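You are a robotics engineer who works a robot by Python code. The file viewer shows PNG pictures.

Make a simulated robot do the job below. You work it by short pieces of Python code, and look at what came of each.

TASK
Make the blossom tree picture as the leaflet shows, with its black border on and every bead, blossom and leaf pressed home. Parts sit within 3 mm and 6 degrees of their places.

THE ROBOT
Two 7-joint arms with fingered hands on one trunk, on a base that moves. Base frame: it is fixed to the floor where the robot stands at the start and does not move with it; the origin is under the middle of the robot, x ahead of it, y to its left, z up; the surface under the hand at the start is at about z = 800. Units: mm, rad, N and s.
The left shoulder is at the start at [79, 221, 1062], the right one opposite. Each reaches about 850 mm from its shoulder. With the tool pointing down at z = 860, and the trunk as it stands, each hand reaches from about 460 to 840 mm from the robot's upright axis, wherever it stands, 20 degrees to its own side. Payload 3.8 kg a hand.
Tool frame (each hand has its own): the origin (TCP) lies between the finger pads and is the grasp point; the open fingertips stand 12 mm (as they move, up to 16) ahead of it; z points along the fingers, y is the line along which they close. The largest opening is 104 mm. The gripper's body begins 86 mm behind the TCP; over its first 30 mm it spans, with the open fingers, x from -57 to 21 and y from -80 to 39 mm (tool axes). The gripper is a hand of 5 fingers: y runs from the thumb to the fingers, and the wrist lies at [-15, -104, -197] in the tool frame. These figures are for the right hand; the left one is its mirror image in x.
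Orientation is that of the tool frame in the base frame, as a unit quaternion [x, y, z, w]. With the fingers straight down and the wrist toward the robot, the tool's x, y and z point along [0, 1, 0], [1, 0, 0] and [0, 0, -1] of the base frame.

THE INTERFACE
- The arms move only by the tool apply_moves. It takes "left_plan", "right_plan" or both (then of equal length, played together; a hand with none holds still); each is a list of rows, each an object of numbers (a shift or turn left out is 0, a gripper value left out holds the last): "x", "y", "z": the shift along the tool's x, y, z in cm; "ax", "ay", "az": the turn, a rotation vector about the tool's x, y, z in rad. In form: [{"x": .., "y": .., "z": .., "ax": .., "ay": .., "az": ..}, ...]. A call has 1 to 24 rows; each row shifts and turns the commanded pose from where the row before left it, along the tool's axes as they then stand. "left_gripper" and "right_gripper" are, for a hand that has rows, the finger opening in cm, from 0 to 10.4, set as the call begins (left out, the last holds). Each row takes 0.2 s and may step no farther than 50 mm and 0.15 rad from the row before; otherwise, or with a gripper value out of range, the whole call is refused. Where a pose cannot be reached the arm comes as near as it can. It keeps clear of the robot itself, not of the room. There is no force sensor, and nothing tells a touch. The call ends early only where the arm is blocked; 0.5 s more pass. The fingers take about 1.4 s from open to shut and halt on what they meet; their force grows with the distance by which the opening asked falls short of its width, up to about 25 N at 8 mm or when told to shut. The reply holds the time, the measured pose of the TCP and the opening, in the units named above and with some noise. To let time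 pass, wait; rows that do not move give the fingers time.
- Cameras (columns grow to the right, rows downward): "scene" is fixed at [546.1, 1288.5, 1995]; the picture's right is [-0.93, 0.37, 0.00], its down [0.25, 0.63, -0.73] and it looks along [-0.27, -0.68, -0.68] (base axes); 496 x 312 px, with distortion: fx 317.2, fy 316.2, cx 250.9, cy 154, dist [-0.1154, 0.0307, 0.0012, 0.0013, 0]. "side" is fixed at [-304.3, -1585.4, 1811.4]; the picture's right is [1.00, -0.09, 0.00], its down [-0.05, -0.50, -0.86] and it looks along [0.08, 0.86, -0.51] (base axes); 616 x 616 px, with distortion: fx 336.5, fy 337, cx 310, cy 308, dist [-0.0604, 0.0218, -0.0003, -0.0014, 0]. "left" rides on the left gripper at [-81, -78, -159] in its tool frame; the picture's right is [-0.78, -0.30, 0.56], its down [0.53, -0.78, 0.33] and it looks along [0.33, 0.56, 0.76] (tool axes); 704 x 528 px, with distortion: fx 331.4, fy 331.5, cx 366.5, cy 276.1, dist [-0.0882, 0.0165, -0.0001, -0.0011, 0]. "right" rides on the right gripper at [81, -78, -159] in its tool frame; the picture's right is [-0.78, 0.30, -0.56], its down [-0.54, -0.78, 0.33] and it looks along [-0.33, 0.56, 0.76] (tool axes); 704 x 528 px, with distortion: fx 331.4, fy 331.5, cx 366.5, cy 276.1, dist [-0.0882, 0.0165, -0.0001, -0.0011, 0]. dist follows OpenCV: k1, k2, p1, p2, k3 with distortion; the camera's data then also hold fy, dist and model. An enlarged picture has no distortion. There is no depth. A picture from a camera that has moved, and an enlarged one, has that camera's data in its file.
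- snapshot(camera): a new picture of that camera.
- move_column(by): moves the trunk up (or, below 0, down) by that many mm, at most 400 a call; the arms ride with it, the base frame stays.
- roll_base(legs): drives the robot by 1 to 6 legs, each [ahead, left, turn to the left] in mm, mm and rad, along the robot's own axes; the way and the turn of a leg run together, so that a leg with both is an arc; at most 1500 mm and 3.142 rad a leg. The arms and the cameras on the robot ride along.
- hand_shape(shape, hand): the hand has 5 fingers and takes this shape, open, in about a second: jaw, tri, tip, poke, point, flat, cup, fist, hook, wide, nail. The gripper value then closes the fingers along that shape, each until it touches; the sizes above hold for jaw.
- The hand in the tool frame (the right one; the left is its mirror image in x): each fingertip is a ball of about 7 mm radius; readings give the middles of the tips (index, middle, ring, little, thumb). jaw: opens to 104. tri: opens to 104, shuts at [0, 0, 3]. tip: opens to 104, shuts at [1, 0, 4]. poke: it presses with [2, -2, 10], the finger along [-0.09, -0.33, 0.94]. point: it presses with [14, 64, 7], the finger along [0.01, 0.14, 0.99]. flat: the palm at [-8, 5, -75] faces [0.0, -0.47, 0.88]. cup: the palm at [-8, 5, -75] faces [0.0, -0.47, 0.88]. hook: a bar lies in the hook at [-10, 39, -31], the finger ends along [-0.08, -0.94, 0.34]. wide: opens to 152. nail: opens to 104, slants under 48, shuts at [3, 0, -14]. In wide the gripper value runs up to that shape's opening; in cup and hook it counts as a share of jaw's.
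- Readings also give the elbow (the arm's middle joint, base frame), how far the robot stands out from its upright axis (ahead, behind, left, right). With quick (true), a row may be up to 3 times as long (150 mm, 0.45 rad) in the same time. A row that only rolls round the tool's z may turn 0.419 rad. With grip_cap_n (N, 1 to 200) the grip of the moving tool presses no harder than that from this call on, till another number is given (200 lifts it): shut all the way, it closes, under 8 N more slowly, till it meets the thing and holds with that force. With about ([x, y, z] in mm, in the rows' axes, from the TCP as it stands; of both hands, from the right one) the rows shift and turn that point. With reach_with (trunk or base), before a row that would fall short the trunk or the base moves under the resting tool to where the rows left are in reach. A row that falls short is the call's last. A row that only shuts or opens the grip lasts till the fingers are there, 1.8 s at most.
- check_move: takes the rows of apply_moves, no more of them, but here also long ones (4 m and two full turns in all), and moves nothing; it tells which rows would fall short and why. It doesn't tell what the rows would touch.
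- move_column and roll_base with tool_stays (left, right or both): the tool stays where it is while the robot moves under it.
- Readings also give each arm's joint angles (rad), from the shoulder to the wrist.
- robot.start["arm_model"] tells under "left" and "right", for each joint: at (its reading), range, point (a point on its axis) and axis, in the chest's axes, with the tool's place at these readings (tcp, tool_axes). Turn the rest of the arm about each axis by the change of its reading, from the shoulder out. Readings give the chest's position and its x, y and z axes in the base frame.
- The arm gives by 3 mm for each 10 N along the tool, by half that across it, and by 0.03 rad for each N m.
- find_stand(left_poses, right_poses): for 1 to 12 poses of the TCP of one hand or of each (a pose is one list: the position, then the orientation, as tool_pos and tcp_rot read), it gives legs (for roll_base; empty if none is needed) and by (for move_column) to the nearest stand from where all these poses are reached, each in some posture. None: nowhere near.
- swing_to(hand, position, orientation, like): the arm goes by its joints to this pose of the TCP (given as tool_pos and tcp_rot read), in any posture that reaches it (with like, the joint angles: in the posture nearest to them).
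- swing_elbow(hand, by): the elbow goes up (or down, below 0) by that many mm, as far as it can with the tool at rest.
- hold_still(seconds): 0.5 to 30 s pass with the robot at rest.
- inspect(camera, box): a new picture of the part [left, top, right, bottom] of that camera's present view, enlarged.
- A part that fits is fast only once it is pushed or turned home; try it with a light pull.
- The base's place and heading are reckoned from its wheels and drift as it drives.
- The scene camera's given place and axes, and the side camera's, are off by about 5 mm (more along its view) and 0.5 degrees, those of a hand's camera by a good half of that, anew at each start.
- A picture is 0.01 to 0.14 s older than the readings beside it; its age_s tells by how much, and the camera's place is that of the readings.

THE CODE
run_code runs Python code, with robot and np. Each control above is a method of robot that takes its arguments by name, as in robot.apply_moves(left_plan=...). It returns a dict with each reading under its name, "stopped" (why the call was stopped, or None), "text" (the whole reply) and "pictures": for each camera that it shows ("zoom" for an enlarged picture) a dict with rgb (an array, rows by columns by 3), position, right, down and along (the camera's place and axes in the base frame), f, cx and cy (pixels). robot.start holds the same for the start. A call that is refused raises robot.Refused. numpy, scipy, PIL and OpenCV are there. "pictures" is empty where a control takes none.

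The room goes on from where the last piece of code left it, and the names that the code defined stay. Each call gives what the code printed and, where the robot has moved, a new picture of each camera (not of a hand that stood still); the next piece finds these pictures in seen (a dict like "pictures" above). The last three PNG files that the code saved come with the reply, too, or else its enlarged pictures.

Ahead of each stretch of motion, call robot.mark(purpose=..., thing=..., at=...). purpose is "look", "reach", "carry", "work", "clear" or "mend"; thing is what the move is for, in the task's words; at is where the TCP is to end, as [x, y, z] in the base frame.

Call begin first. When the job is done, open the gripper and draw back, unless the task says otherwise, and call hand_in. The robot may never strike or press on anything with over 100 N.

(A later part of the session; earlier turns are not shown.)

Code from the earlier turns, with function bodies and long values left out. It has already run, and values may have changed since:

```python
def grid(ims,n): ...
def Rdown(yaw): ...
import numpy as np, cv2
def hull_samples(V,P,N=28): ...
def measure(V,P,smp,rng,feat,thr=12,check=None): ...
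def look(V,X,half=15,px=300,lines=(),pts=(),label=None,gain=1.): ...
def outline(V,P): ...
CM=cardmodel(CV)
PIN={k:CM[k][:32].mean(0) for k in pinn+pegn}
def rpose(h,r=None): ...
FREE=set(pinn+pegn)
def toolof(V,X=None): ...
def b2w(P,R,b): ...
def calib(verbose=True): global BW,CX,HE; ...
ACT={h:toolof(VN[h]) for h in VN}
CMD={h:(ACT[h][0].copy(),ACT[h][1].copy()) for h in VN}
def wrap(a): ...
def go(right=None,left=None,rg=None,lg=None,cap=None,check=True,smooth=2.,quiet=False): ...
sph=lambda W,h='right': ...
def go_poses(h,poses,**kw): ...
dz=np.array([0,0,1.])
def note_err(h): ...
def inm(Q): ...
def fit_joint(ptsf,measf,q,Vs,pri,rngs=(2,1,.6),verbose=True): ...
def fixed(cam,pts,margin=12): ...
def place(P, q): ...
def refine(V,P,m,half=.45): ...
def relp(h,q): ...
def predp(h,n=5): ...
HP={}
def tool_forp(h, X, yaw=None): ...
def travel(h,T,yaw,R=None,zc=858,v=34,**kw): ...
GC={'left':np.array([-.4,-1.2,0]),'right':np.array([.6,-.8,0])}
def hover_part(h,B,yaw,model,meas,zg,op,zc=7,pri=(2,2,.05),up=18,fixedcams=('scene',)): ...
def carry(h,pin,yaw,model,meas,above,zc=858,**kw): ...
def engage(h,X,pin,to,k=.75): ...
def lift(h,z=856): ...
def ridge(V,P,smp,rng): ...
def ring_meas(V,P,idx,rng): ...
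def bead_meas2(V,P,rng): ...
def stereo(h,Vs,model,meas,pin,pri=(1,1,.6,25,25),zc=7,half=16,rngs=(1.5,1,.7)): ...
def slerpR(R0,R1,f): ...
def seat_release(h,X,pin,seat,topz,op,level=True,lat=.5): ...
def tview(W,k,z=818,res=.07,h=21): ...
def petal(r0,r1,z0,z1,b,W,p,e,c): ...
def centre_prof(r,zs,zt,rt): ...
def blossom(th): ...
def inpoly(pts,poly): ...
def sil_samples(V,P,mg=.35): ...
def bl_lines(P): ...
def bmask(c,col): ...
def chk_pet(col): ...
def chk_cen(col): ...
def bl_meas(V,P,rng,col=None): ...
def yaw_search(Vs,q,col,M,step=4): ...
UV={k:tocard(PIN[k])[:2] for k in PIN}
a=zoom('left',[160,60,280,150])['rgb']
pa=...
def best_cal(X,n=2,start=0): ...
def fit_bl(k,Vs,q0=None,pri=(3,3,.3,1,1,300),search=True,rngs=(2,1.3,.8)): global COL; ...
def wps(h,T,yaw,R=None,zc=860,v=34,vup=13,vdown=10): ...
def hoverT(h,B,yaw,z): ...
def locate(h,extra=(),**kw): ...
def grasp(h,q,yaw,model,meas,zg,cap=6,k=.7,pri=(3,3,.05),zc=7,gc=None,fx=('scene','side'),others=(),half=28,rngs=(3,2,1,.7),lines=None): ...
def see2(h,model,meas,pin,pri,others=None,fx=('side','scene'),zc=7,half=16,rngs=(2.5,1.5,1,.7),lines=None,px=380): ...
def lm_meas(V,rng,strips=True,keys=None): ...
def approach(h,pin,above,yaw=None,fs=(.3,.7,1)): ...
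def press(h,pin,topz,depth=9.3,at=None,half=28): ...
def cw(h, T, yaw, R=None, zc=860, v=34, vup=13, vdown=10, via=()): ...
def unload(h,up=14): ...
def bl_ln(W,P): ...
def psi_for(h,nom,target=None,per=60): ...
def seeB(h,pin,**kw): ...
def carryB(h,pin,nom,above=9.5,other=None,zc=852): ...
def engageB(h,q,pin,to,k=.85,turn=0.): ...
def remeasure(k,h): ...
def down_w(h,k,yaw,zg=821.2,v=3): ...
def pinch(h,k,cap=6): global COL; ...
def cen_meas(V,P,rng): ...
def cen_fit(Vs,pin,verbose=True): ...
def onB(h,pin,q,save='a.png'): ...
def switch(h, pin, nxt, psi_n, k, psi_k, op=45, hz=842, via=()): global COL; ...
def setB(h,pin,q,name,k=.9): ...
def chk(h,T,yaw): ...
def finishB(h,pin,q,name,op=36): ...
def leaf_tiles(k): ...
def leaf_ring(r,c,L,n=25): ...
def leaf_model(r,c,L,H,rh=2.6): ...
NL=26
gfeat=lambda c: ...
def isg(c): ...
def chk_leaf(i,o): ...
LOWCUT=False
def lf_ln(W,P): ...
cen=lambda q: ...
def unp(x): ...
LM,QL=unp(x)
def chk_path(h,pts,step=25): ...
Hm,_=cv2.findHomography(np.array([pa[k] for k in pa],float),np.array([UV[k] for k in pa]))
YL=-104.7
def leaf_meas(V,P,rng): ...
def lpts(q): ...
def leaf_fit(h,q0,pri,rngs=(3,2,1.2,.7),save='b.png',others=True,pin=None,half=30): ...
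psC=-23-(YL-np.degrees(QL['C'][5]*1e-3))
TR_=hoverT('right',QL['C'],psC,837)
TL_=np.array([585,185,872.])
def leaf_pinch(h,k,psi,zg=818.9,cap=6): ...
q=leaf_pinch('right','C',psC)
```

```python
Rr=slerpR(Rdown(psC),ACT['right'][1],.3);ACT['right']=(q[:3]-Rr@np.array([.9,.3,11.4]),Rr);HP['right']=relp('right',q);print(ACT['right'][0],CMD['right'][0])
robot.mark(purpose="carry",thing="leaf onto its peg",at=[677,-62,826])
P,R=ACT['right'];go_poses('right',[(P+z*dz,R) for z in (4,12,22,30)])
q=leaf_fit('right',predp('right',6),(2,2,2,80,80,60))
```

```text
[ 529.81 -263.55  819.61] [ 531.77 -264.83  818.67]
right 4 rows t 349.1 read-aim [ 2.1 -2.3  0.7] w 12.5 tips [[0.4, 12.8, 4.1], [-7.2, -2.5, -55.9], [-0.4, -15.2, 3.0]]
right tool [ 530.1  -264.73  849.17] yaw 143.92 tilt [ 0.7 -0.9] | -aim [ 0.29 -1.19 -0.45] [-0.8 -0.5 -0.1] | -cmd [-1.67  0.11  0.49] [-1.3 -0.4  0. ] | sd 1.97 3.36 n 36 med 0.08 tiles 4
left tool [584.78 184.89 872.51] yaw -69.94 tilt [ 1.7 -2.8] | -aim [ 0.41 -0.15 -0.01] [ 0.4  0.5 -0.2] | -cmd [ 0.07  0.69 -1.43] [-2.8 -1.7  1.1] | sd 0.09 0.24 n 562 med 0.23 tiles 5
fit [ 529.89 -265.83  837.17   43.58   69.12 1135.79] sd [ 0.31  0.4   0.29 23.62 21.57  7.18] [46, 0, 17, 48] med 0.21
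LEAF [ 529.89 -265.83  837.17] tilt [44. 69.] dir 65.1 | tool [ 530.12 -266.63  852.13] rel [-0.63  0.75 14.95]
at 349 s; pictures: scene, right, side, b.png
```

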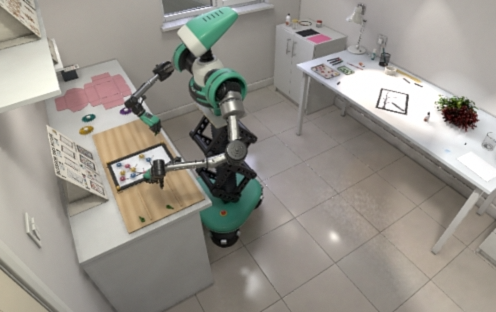

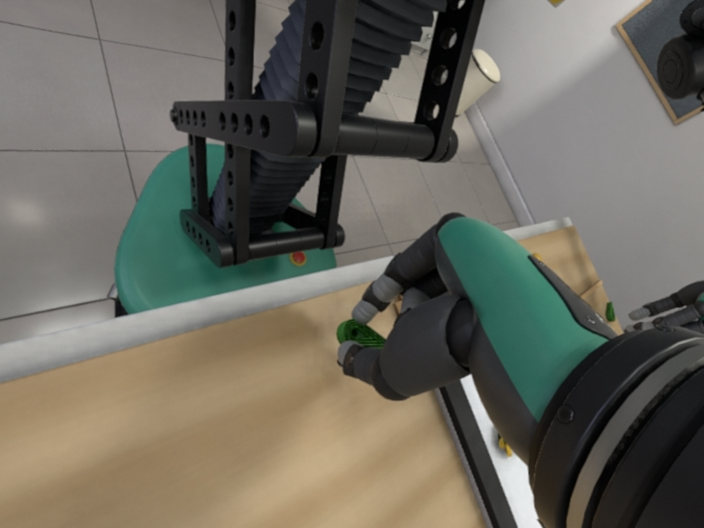

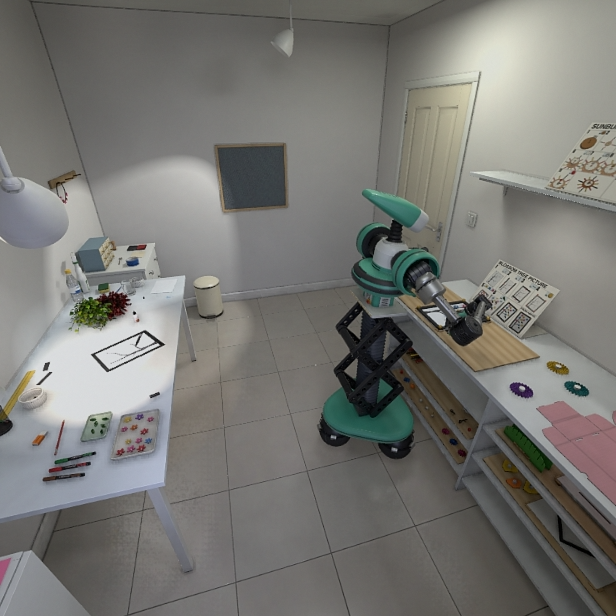

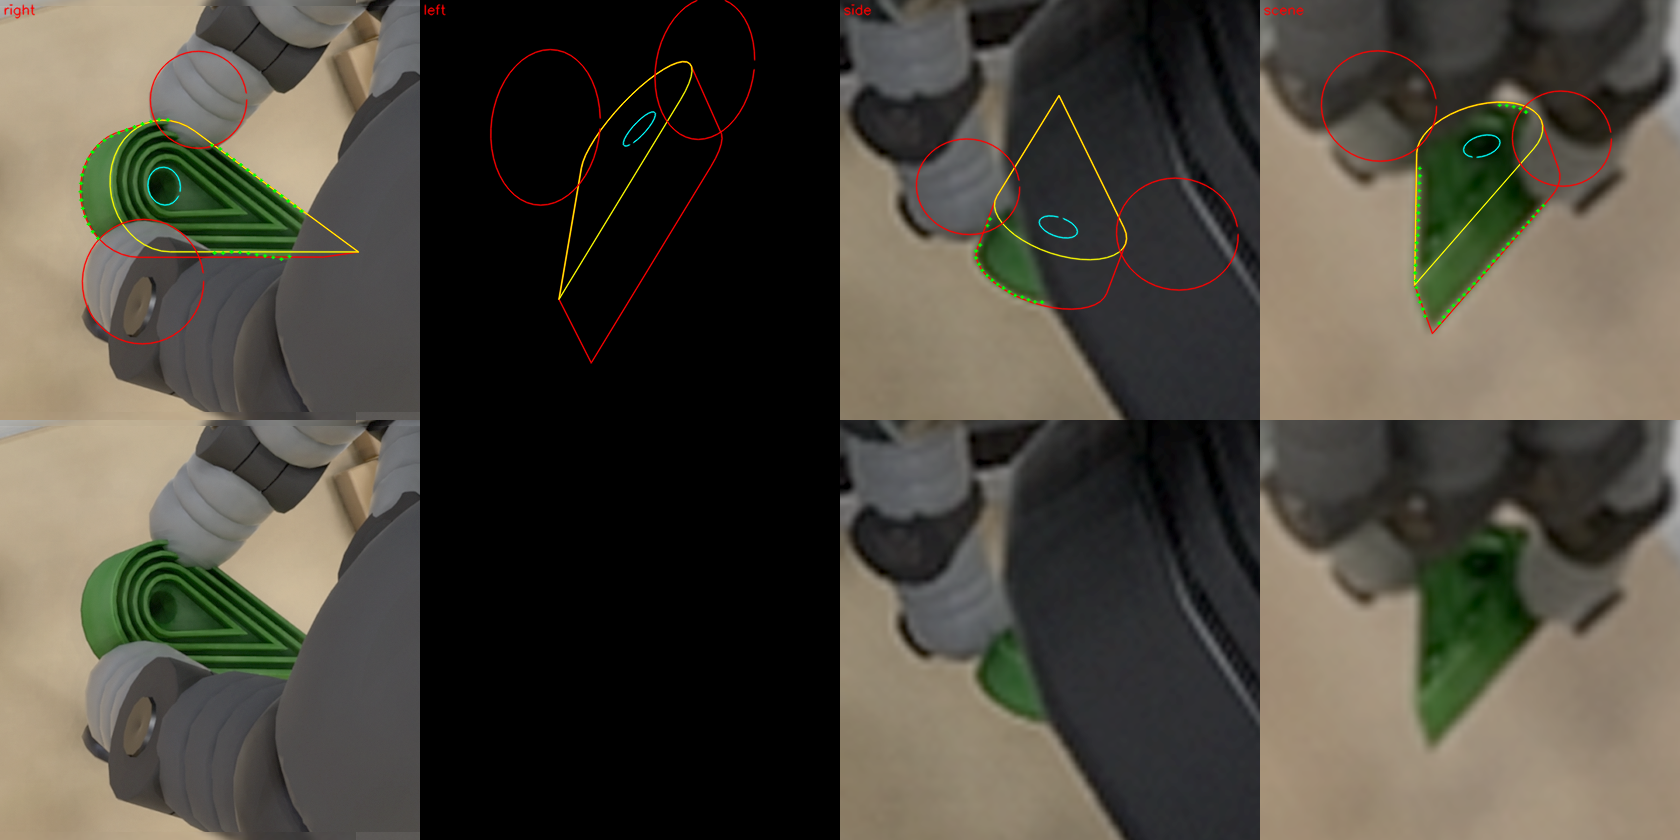

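```python
qq=q.copy();qq[3:5]*=.5
ACT['right']=(q[:3]-Rr@np.array([.8,-.6,11.8]),Rr);HP['right']=relp('right',qq)
def carryL(h,pin,nom,above=10,zc=853,cap=4,**kw):
    psi=psi_for(h,nom,YL,360);Pt,Rt=tool_forp(h,PIN[pin]+[0,0,above],psi);print('psi',psi)
    robot.mark(purpose="carry",thing="leaf onto its peg",at=[round(float(v)) for v in Pt-[0,0,above]])
    go(**{h:cw(h,Pt,psi,Rt,zc=zc,v=30,vup=9,vdown=7)},cap=cap,**kw);ACT[h]=(Pt,Rt)
def seeL(h,pin,pri=(2,2,1.5,70,70,80),**kw):
    q=leaf_fit(h,predp(h,6),pri,pin=pin,**kw);HP[h]=relp(h,q);print('PART - PIN',(q[:3]-PIN[pin]).round(2),'turn off by %.1f'%wrap(np.degrees(q[5]*1e-3)-YL));return q
carryL('right','l2',-23)
q=seeL('right','l2');note_err('right')
```

```text
psi -25.851336742150124
right 26 rows t 355.2 read-aim [ 1.7 -0.3  0.2] w 11.5 elbow [411.4, -310.4, 983.7] tips [[1.6, 14.4, 5.3], [-7.2, -2.5, -55.9], [0.8, -14.7, 3.0]]
right tool [677.56 -64.44 836.23] yaw -25.99 tilt [-40.8  10.6] | -aim [-0.6  -0.79  0.07] [-4.8  2.8 -2.1] | -cmd [0.77 0.35 0.21] [-4.8  2.8 -2.1] | sd 0.07 0.35 n 383 med 0.38 tiles 8
left tool [584.82 184.98 872.46] yaw -69.94 tilt [ 1.8 -2.8] | -aim [ 0.04  0.09 -0.05] [ 0.  -0.1 -0.1] | -cmd [ 0.11  0.77 -1.48] [-2.8 -1.8  1. ] | sd 0.09 0.25 n 512 med 0.22 tiles 6
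fit [  677.24   -63.17   823.15    20.44    18.47 -1873.28] sd [ 0.09  0.1   0.11  5.32 12.21  4.08] [36, 37, 42, 39] med 0.22
LEAF [677.24 -63.17 823.15] tilt [20. 18.] dir -107.3 | tool [677.56 -64.43 836.22] rel [ 1.1  -0.3  13.08]
PART - PIN [-0.28 -0.69  8.76] turn off by -2.6
at 355 s; pictures: scene, right, side, b.png
```

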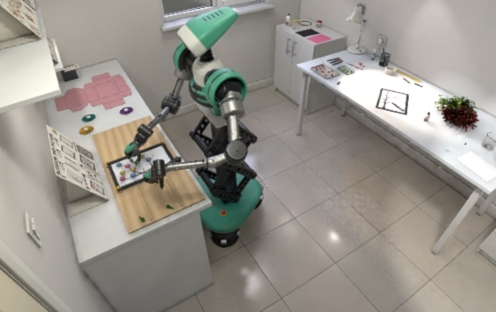

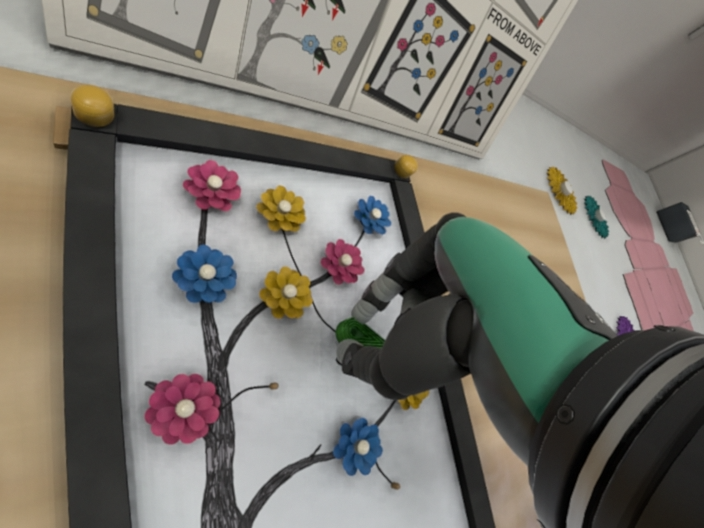

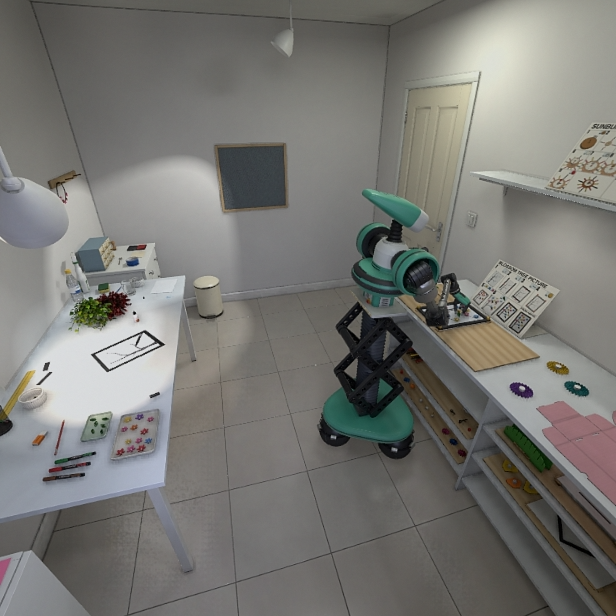

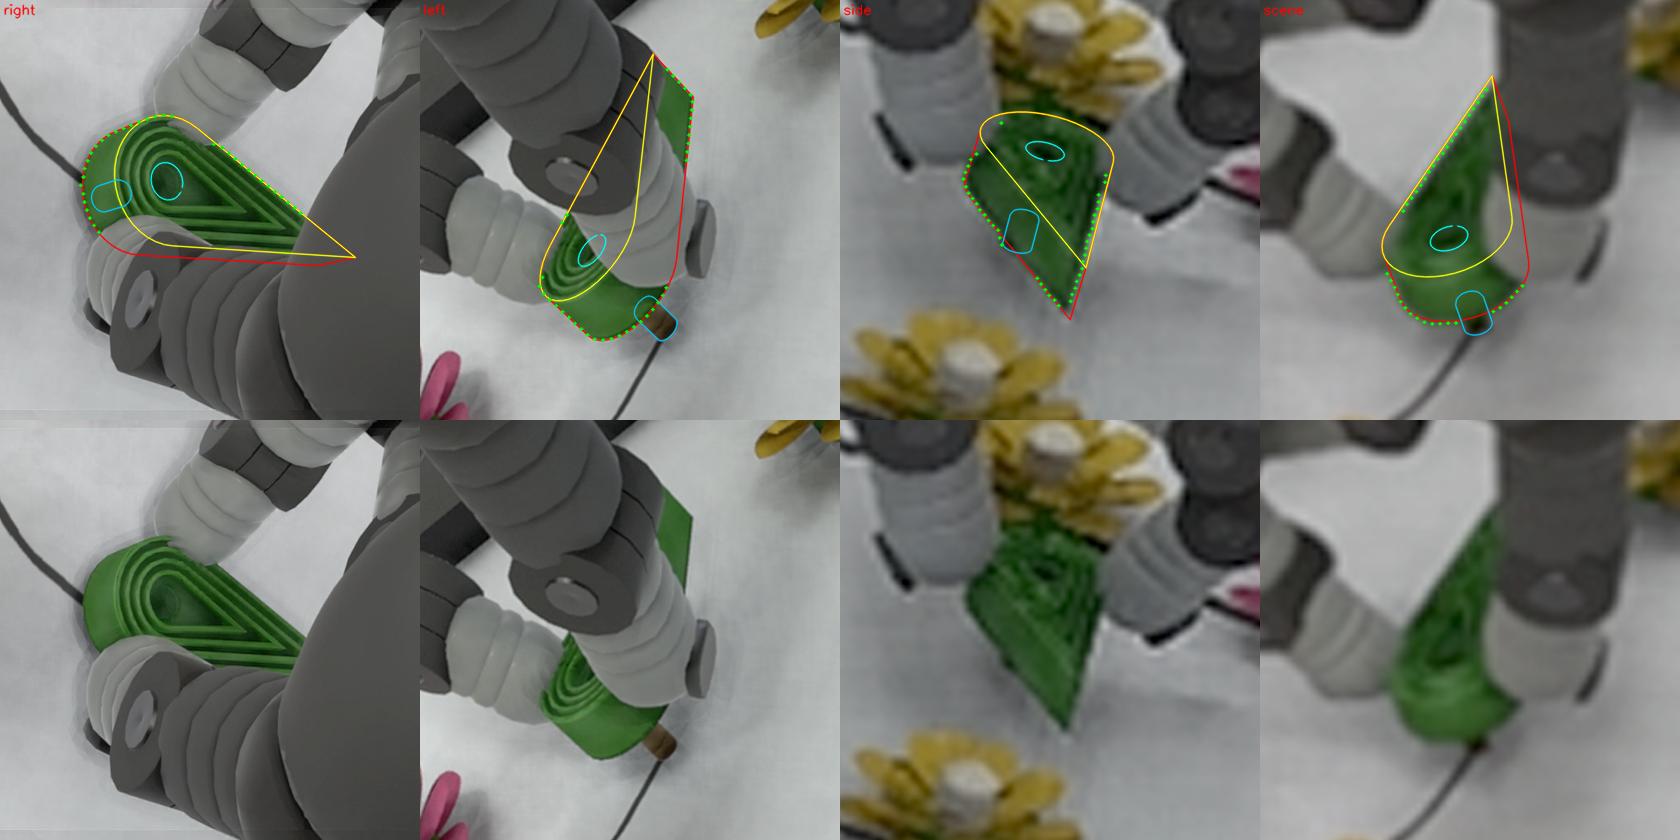

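```python
engageB('right',q,'l2',2.3,k=.9,turn=2.6)
q=seeL('right','l2')
```

```text
right 4 rows t 356.3 read-aim [ 0.3 -0.3  0.3] w 11.5 tips [[1.6, 14.4, 5.3], [-7.2, -2.5, -55.9], [0.8, -14.7, 3.0]]
right tool [677.52 -64.14 829.77] yaw -23.39 tilt [-41.    8.3] | -aim [-0.29 -0.33  0.  ] [-0.4 -0.2 -0.1] | -cmd [ 0.47 -0.01  0.2 ] [-5.3  2.5 -2.1] | sd 0.06 0.30 n 418 med 0.42 tiles 9
left tool [584.9  184.97 872.51] yaw -69.95 tilt [ 1.6 -2.7] | -aim [ 0.08 -0.01  0.05] [ 0.1  0.1 -0.2] | -cmd [ 0.19  0.77 -1.43] [-2.8 -1.6  0.8] | sd 0.09 0.26 n 498 med 0.30 tiles 6
fit [  677.37   -62.76   816.56    40.06     9.23 -1834.64] sd [ 0.09  0.1   0.1   5.6  11.72  4.41] [37, 35, 47, 47] med 0.17
LEAF [677.37 -62.76 816.56] tilt [40.  9.] dir -105.1 | tool [677.52 -64.14 829.76] rel [ 1.32 -0.15 13.21]
PART - PIN [-0.15 -0.28  2.16] turn off by -0.4
at 356 s; pictures: scene, right, side, b.png
```

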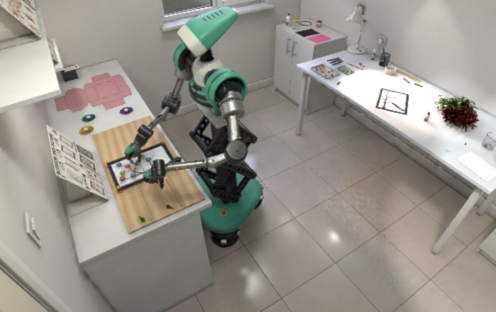

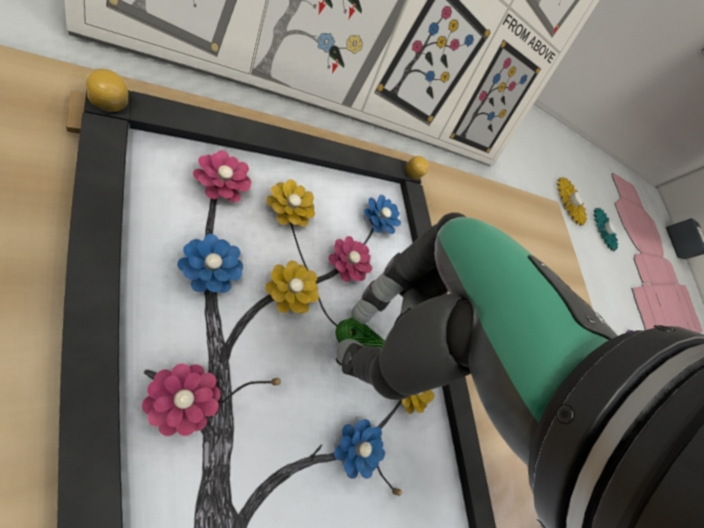

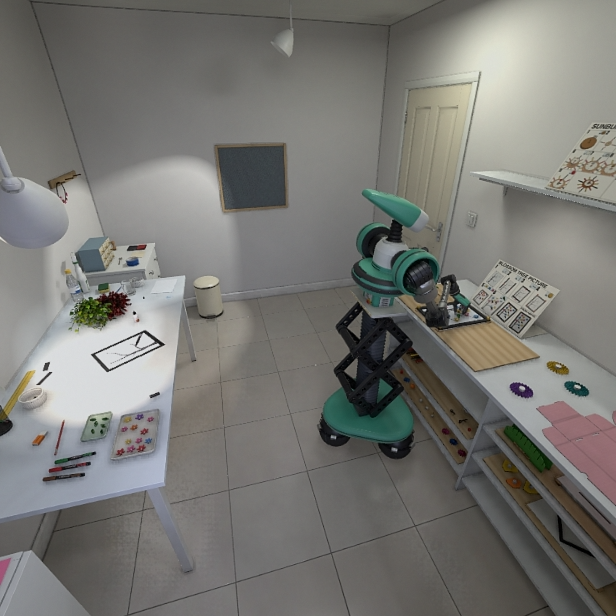

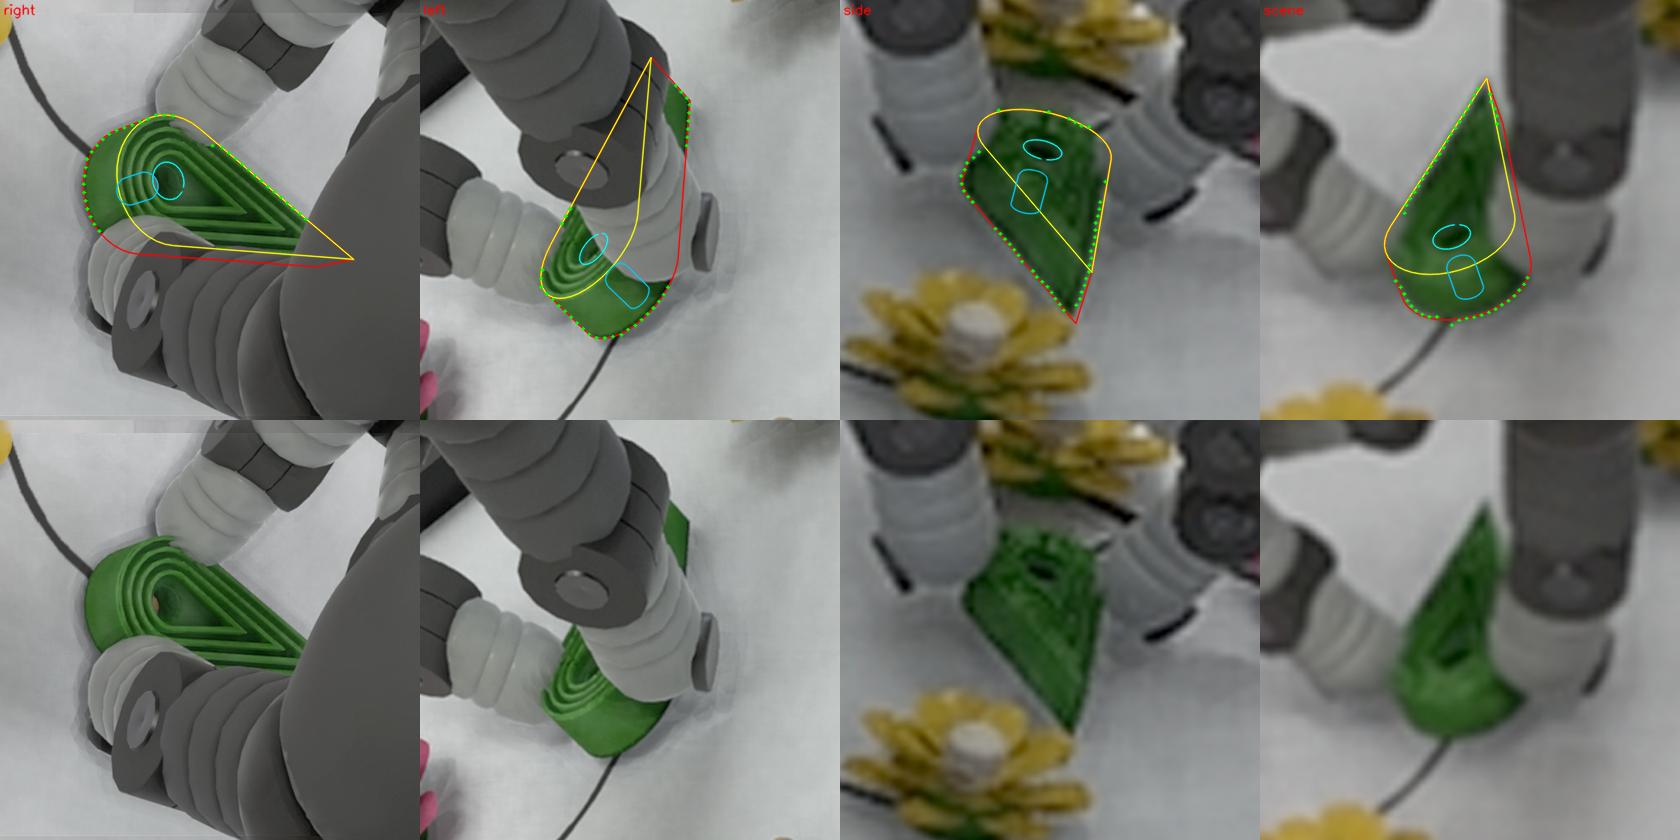

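```python
TOPL=823.3
def onL(h,pin,q,save='a.png'):
    global LOWCUT
    LOWCUT=True;q=leaf_fit(h,np.r_[PIN[pin]+[0,0,.1],0,0,q[5]],(1,1,1,30,30,100),save=save,pin=pin);LOWCUT=False
    print('ON PIN',pin,(q[:3]-PIN[pin]).round(2),'turn off by %.1f'%wrap(np.degrees(q[5]*1e-3)-YL));return q
seat_release('right',q,'l2',.1,TOPL,24);FREE.discard('l2')
q=onL('right','l2',q)
```

```text
right 2 rows t 356.9 read-aim [ 0.7 -0.2  1.6] w 11.3 tips [[1.6, 14.4, 5.3], [-7.2, -2.5, -55.9], [0.8, -14.7, 3.0]]
right 6 rows t 359.3 read-aim [0.1 0.5 0.7] w 26.7 tips [[-0.3, 20.2, 4.0], [-8.7, -3.9, -48.4], [0.4, -20.5, 3.8]]
right tool [677.55 -62.99 837.92] yaw -23.38 tilt [-5.2  3.2] | -aim [-0.28  0.28 -0.08] [3.2 5.2 0.2] | -cmd [0.22 0.32 0.11] [-2.2  7.7 -1.9] | sd 0.06 0.32 n 405 med 0.41 tiles 8
left tool [584.81 184.99 872.47] yaw -69.94 tilt [ 1.7 -2.8] | -aim [-0.09  0.02 -0.05] [-0.  -0.1  0.3] | -cmd [ 0.1   0.78 -1.47] [-2.8 -1.7  1.1] | sd 0.09 0.25 n 499 med 0.21 tiles 6
fit [  677.32   -62.54   814.56     5.58     0.48 -1819.87] sd [ 0.09  0.11  0.12  8.27 10.3   3.32] [65, 47, 75, 76] med 0.13
LEAF [677.32 -62.54 814.56] tilt [6. 0.] dir -104.3 | tool [677.55 -62.99 837.91] rel [ 0.29 -0.25 23.35]
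ON PIN l2 [-0.2  -0.06  0.16] turn off by 0.4
at 359 s; pictures: scene, right, side, a.png
```

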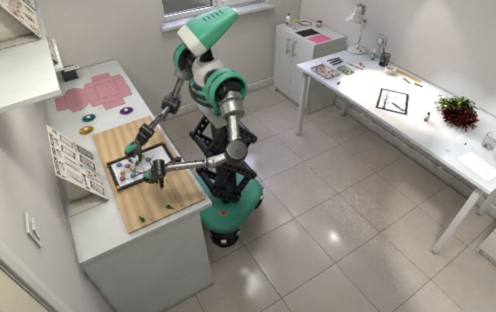

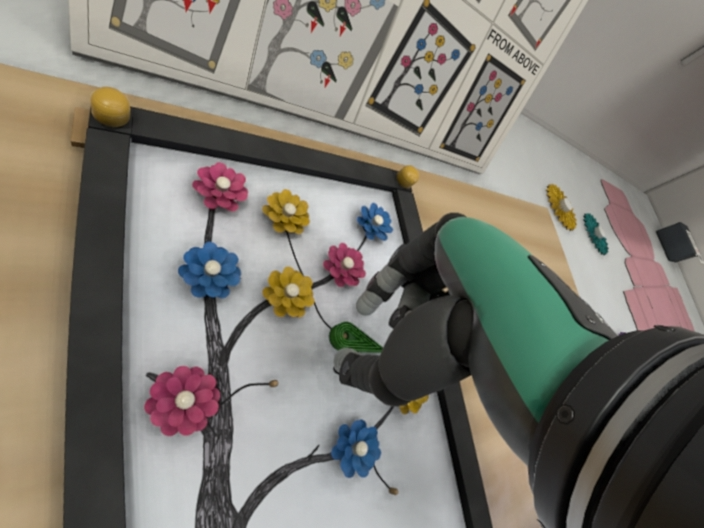

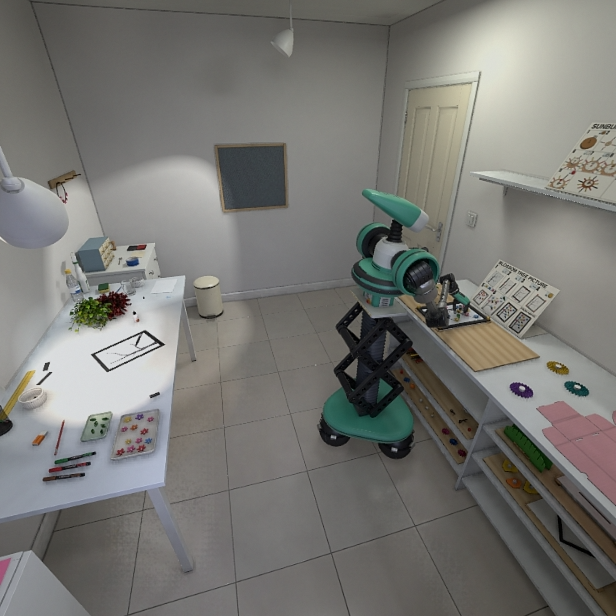

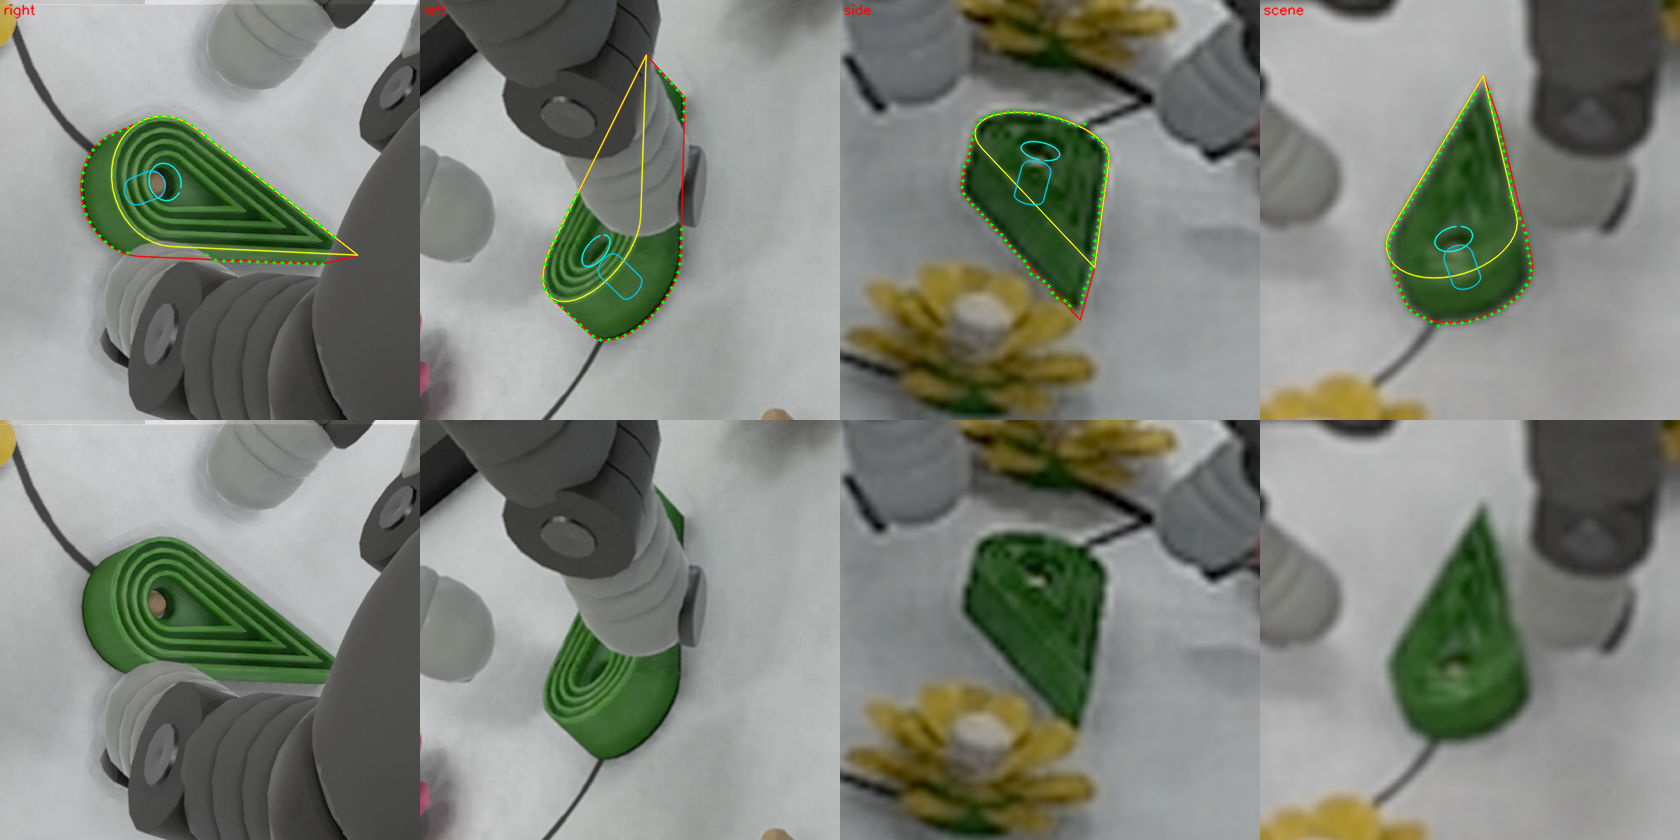

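```python
robot.mark(purpose="work",thing="press the leaf home",at=[678,-63,833])
UNL={k:ACT[k] for k in ACT};SEATL={'l2':q}
F=press('right','l2',TOPL,9.6)
```

```text
right 7 rows t 362.2 read-aim [ 0.5 -0.2 11.9] w 0.0 tips [[1.2, 5.1, 4.4], [-9.0, -2.4, -57.5], [-0.7, -4.4, 2.6]]
right tool [678.57 -62.96 835.27] yaw -23.40 tilt [4.7 9.3] | -aim [0.85 0.2  1.37] [ 6.1 -9.9 -0.5] | -cmd [ 0.96  0.49 11.06] [ 4.  -2.2 -2.4] | sd 0.06 0.31 n 408 med 0.43 tiles 8
PRESS about 37 N, tool z - top 12.0
left tool [583.19 184.59 873.64] yaw -69.95 tilt [ 3.7 -2.3] | -aim [-1.62 -0.39  1.17] [ 0.5 -2.  -0.2] | -cmd [-1.52  0.39 -0.3 ] [-2.3 -3.8  0.9] | sd 0.09 0.25 n 490 med 0.20 tiles 6
at 362 s; pictures: scene, right, side, c.png
```

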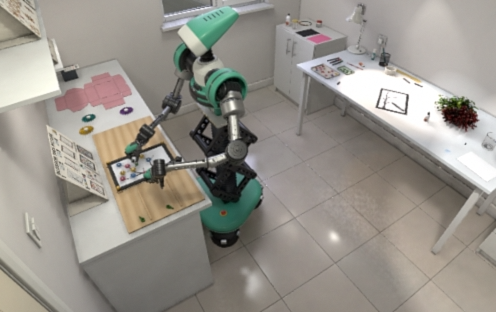

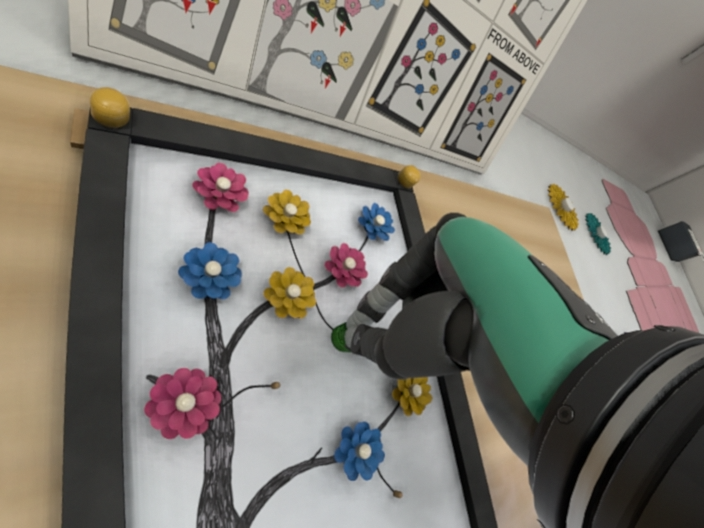

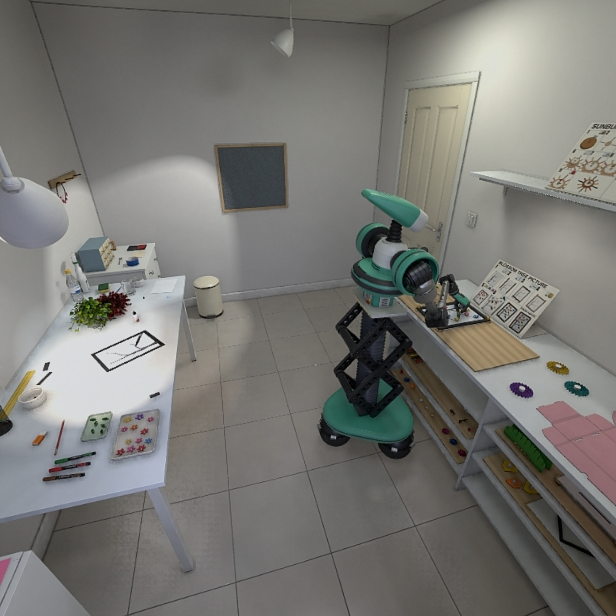

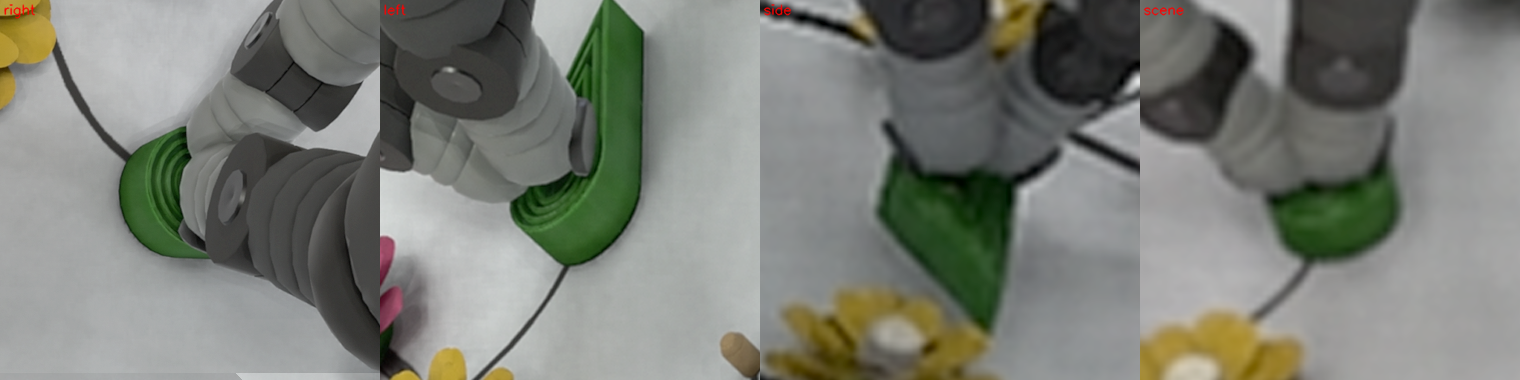

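```python
TOPL=824.2
robot.mark(purpose="clear",thing="the pressed leaf",at=[680,-300,900])
unload('right',17);ACT['left']=UNL['left']
robot.mark(purpose="reach",thing="the nearer leaf on the left of the card",at=[573,285,819])
psB=-5-((YL-np.degrees(QL['B'][5]*1e-3))%360);print(psB)
TL_=hoverT('left',QL['B'],psB,837);TR_=np.array([680,-300,900.])
go(right=cw('right',TR_,65,zc=868,v=26)[:-1],left=cw('left',TL_,psB,zc=858,v=14,vdown=7),rg=60,quiet=True)
ACT['left']=(TL_,Rdown(psB));ACT['right']=(TR_,Rdown(65))
q=leaf_fit('left',QL['B'],(1,1,.1,1,1,30));note_err('right')
print('read-aim',b2w(*rpose('left'),BW)[0]-TL_,'aim',TL_,'cmd',CMD['left'][0])
_a=ACT['left'];SEATL['l2']=onL('right','l2',SEATL['l2']);ACT['left']=_a
```

```text
right 2 rows t 363.1 read-aim [-0.1 -0.4  0. ] w 0.0 tips [[2.0, 5.1, 4.3], [-9.0, -2.4, -57.5], [-0.7, -4.4, 2.6]]
-124.14727780739878
left tool [572.37 284.8  837.2 ] yaw -124.20 tilt [ 0.5 -5.7] | -aim [-1.06  0.76  0.2 ] [-5.7 -0.5 -1. ] | -cmd [-0.35  1.78 -2.29] [-5.7 -0.5 -1. ] | sd 0.34 0.65 n 272 med 0.19 tiles 4
right tool [ 680.59 -301.18  902.48] yaw 64.98 tilt [ 0.  -2.7] | -aim [ 0.59 -1.18  2.48] [-2.7 -0.  -0.4] | -cmd [ 0.78 -1.13  1.26] [-2.7 -0.  -0.4] | sd 0.10 0.24 n 629 med 0.25 tiles 4
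fit [ 573.37  284.36  808.42    0.03   -0.03 2388.1 ] sd [0.23 0.23 0.1  1.   1.   2.98] [80, 0, 0, 64] med 0.10
LEAF [573.37 284.36 808.42] tilt [ 0. -0.] dir 136.8 | tool [572.73 284.74 837.03] rel [ 0.65 -0.2  28.61]
read-aim [-0.71 -1.03 -0.36] aim [573.43 284.04 837.  ] cmd [572.72 283.02 839.48]
right tool [ 680.55 -301.2   902.43] yaw 64.97 tilt [ 0.1 -2.5] | -aim [-0.05 -0.01 -0.05] [ 0.1 -0.  -0.2] | -cmd [ 0.73 -1.14  1.21] [-2.6 -0.  -0.5] | sd 0.10 0.22 n 609 med 0.25 tiles 5
left tool [572.4  284.86 837.3 ] yaw -124.21 tilt [ 0.8 -5.5] | -aim [-0.33  0.12  0.27] [ 0.6 -1.   0.8] | -cmd [-0.33  1.84 -2.18] [-5.5 -0.8 -1.1] | sd 0.31 0.60 n 278 med 0.20 tiles 4
fit [  677.73   -62.11   814.32   -13.65    -3.82 -1825.72] sd [ 0.1   0.14  0.12  7.24 10.54  3.79] [78, 15, 43, 76] med 0.13
LEAF [677.73 -62.11 814.32] tilt [-14.  -4.] dir -104.6 | tool [ 680.53 -301.18  902.41] rel [103.8  215.62  87.49]
ON PIN l2 [ 0.21  0.37 -0.08] turn off by 0.1
at 366 s; pictures: scene, right, left, side, b.png, a.png
```

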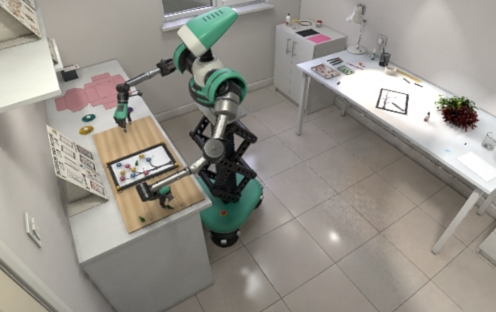

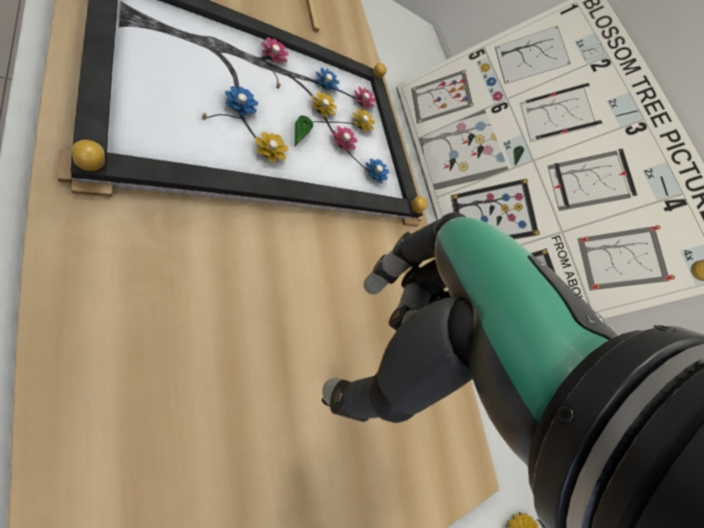

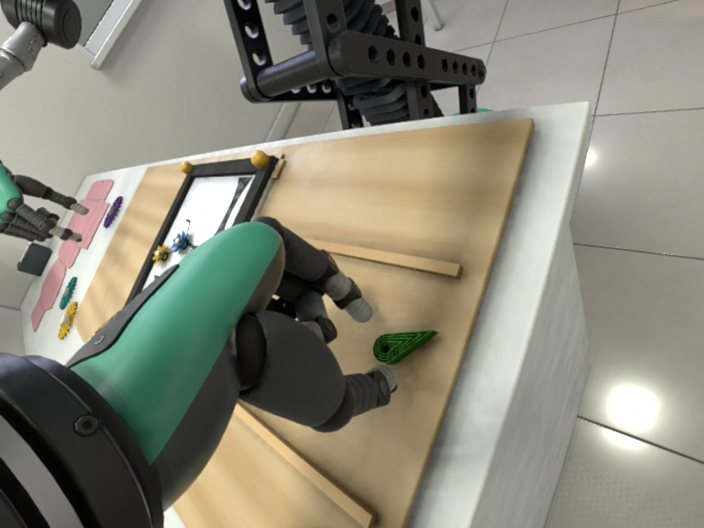

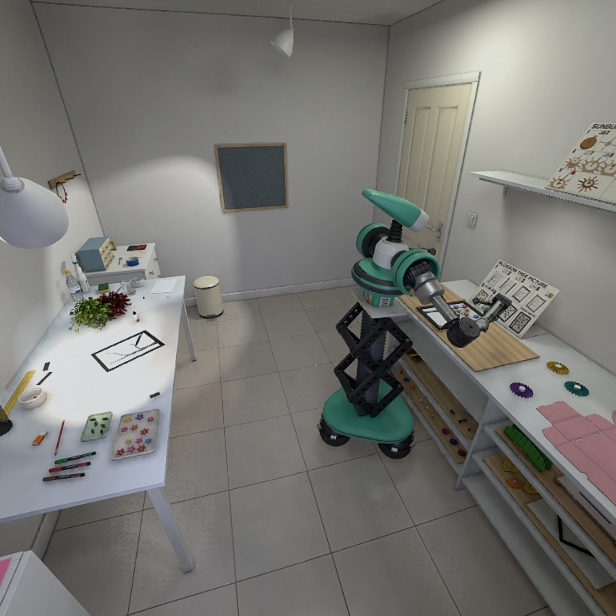

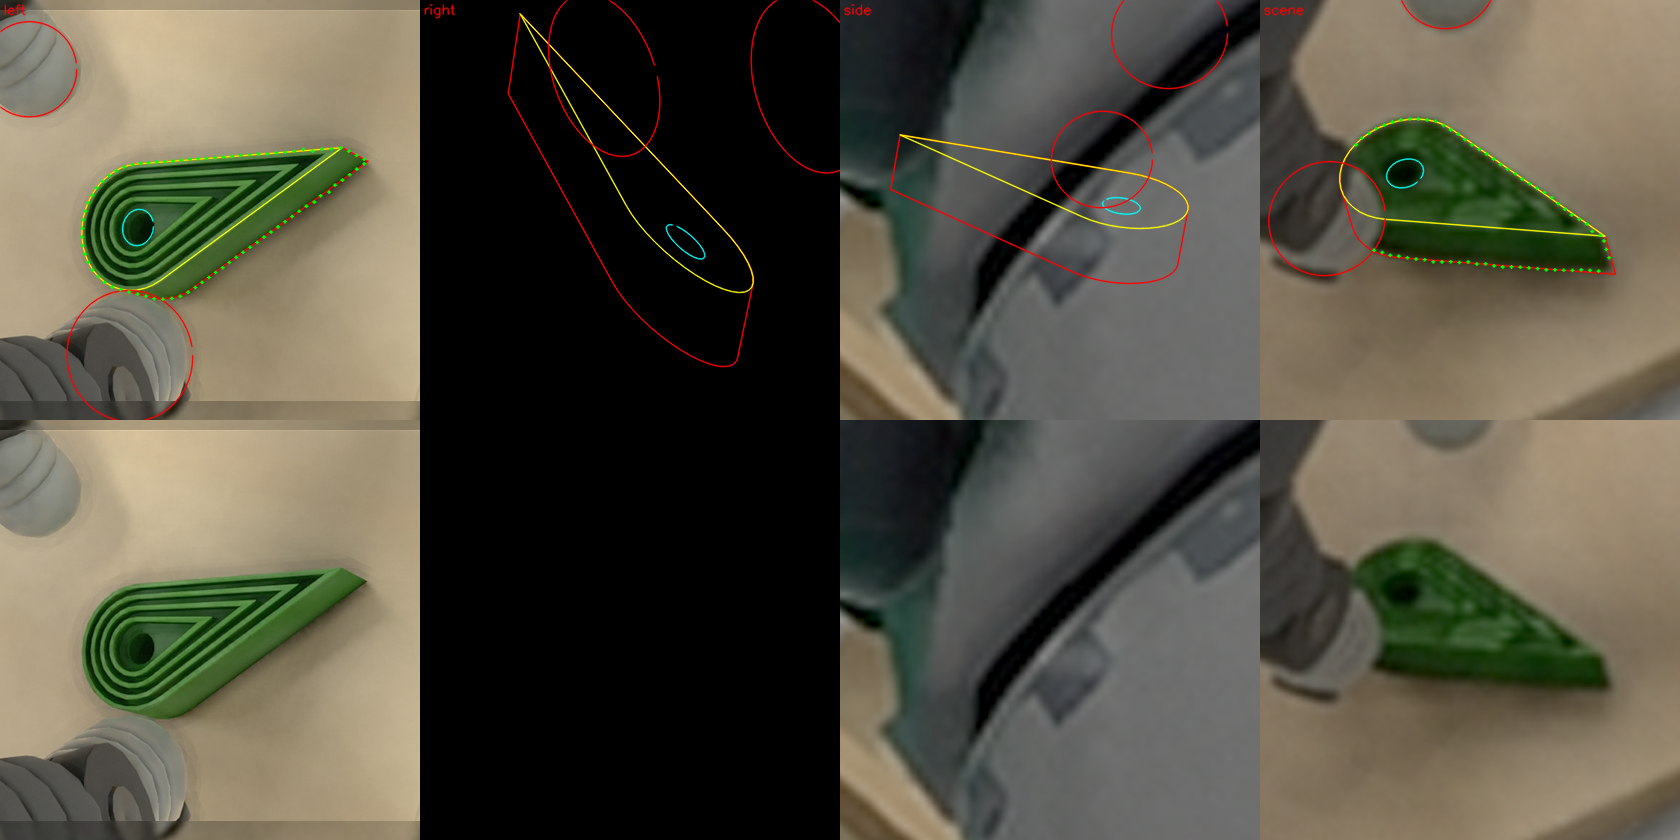

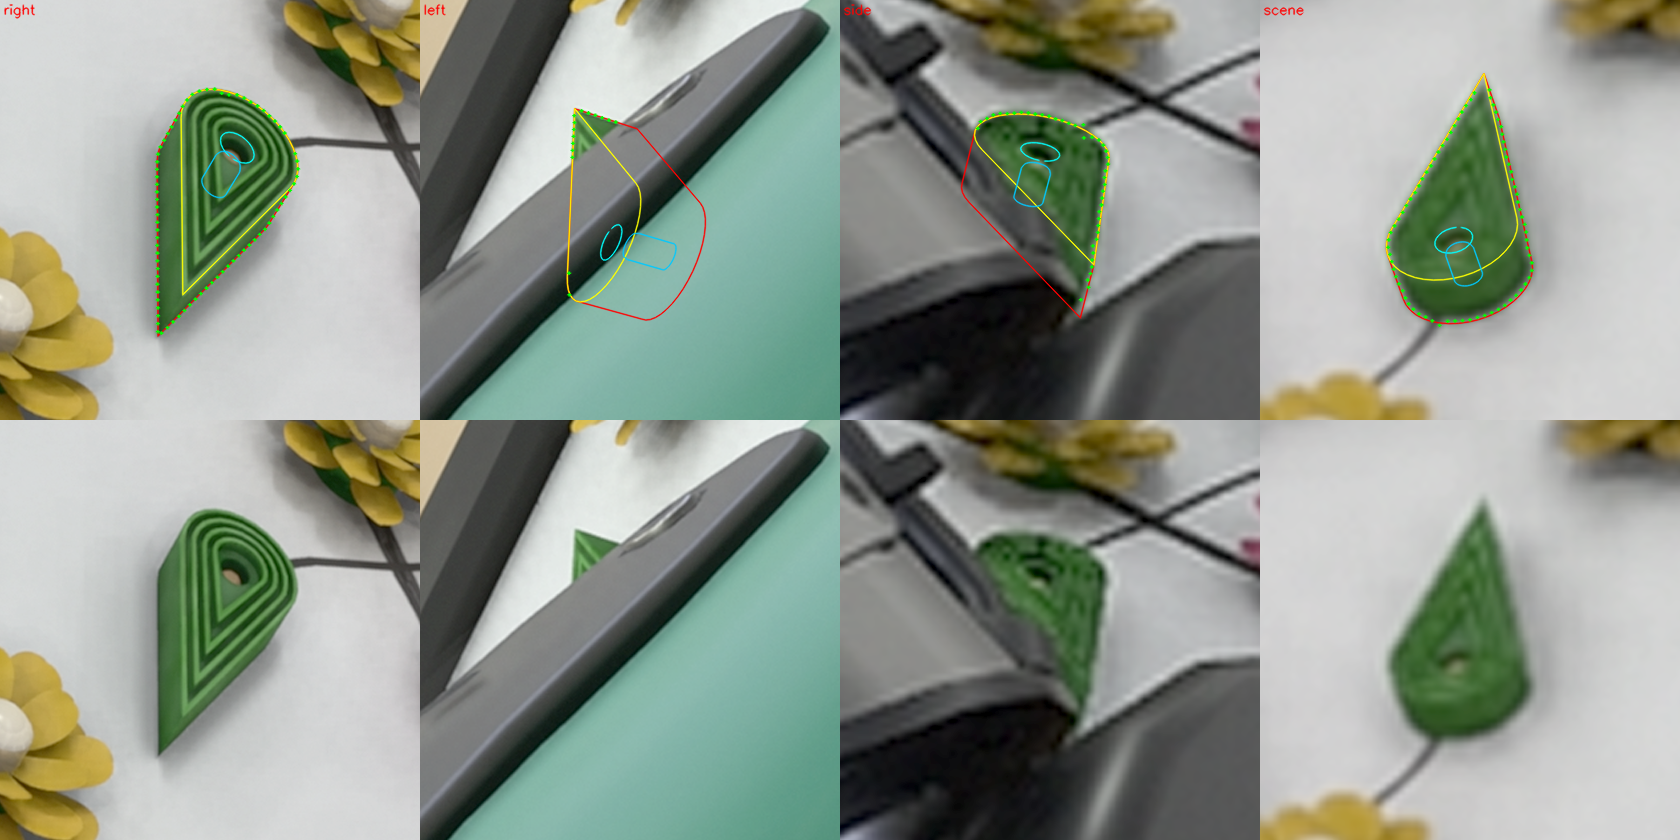

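```python
note_err('left');QL['B']=q.copy();GC['left']=np.array([-.2,-.6,0])
q=leaf_pinch('left','B',psB,zg=819.4)
```

```text
left 7 rows t 368.1 read-aim [ 0.2 -3.   2.9] w 27.9 elbow [325.7, 281.6, 1084.6] tips [[0.4, 21.8, 3.9], [9.3, -3.6, -46.6], [-0.5, -22.0, 3.1]]
left 1 rows t 369.6 read-aim [ 0.6 -2.9  2.8] w 15.4 elbow [325.7, 280.5, 1083.7] tips [[-0.8, 13.3, 3.8], [8.0, -3.3, -51.9], [0.0, -15.6, 1.4]]
left tool [572.87 283.11 820.91] yaw -124.17 tilt [ 2.7 -0.3] | -aim [-0.26 -0.8   0.91] [-0.3 -2.7 -0.4] | -cmd [-0.26  0.81 -0.93] [-6.4 -2.5 -2.3] | sd 0.30 0.60 n 310 med 0.18 tiles 4
right tool [ 680.   -301.03  902.59] yaw 64.89 tilt [-1.2 -3.3] | -aim [-0.53  0.15  0.18] [-0.8  1.4 -1.3] | -cmd [ 0.18 -0.97  1.38] [-3.3  1.3 -1.9] | sd 0.10 0.25 n 619 med 0.25 tiles 4
fit [ 572.49  284.08  808.69    1.7    -9.9  2323.26] sd [ 0.25  0.41  0.43 13.18 13.25  4.69] [63, 0, 0, 41] med 0.13
LEAF [572.49 284.08 808.69] tilt [  2. -10.] dir 133.1 | tool [573.37 283.17 820.94] rel [-1.25 -0.24 12.24]
moved [ -0.88  -0.29   0.27   1.67  -9.87 -64.84]
at 370 s; pictures: scene, left, side, b.png
```

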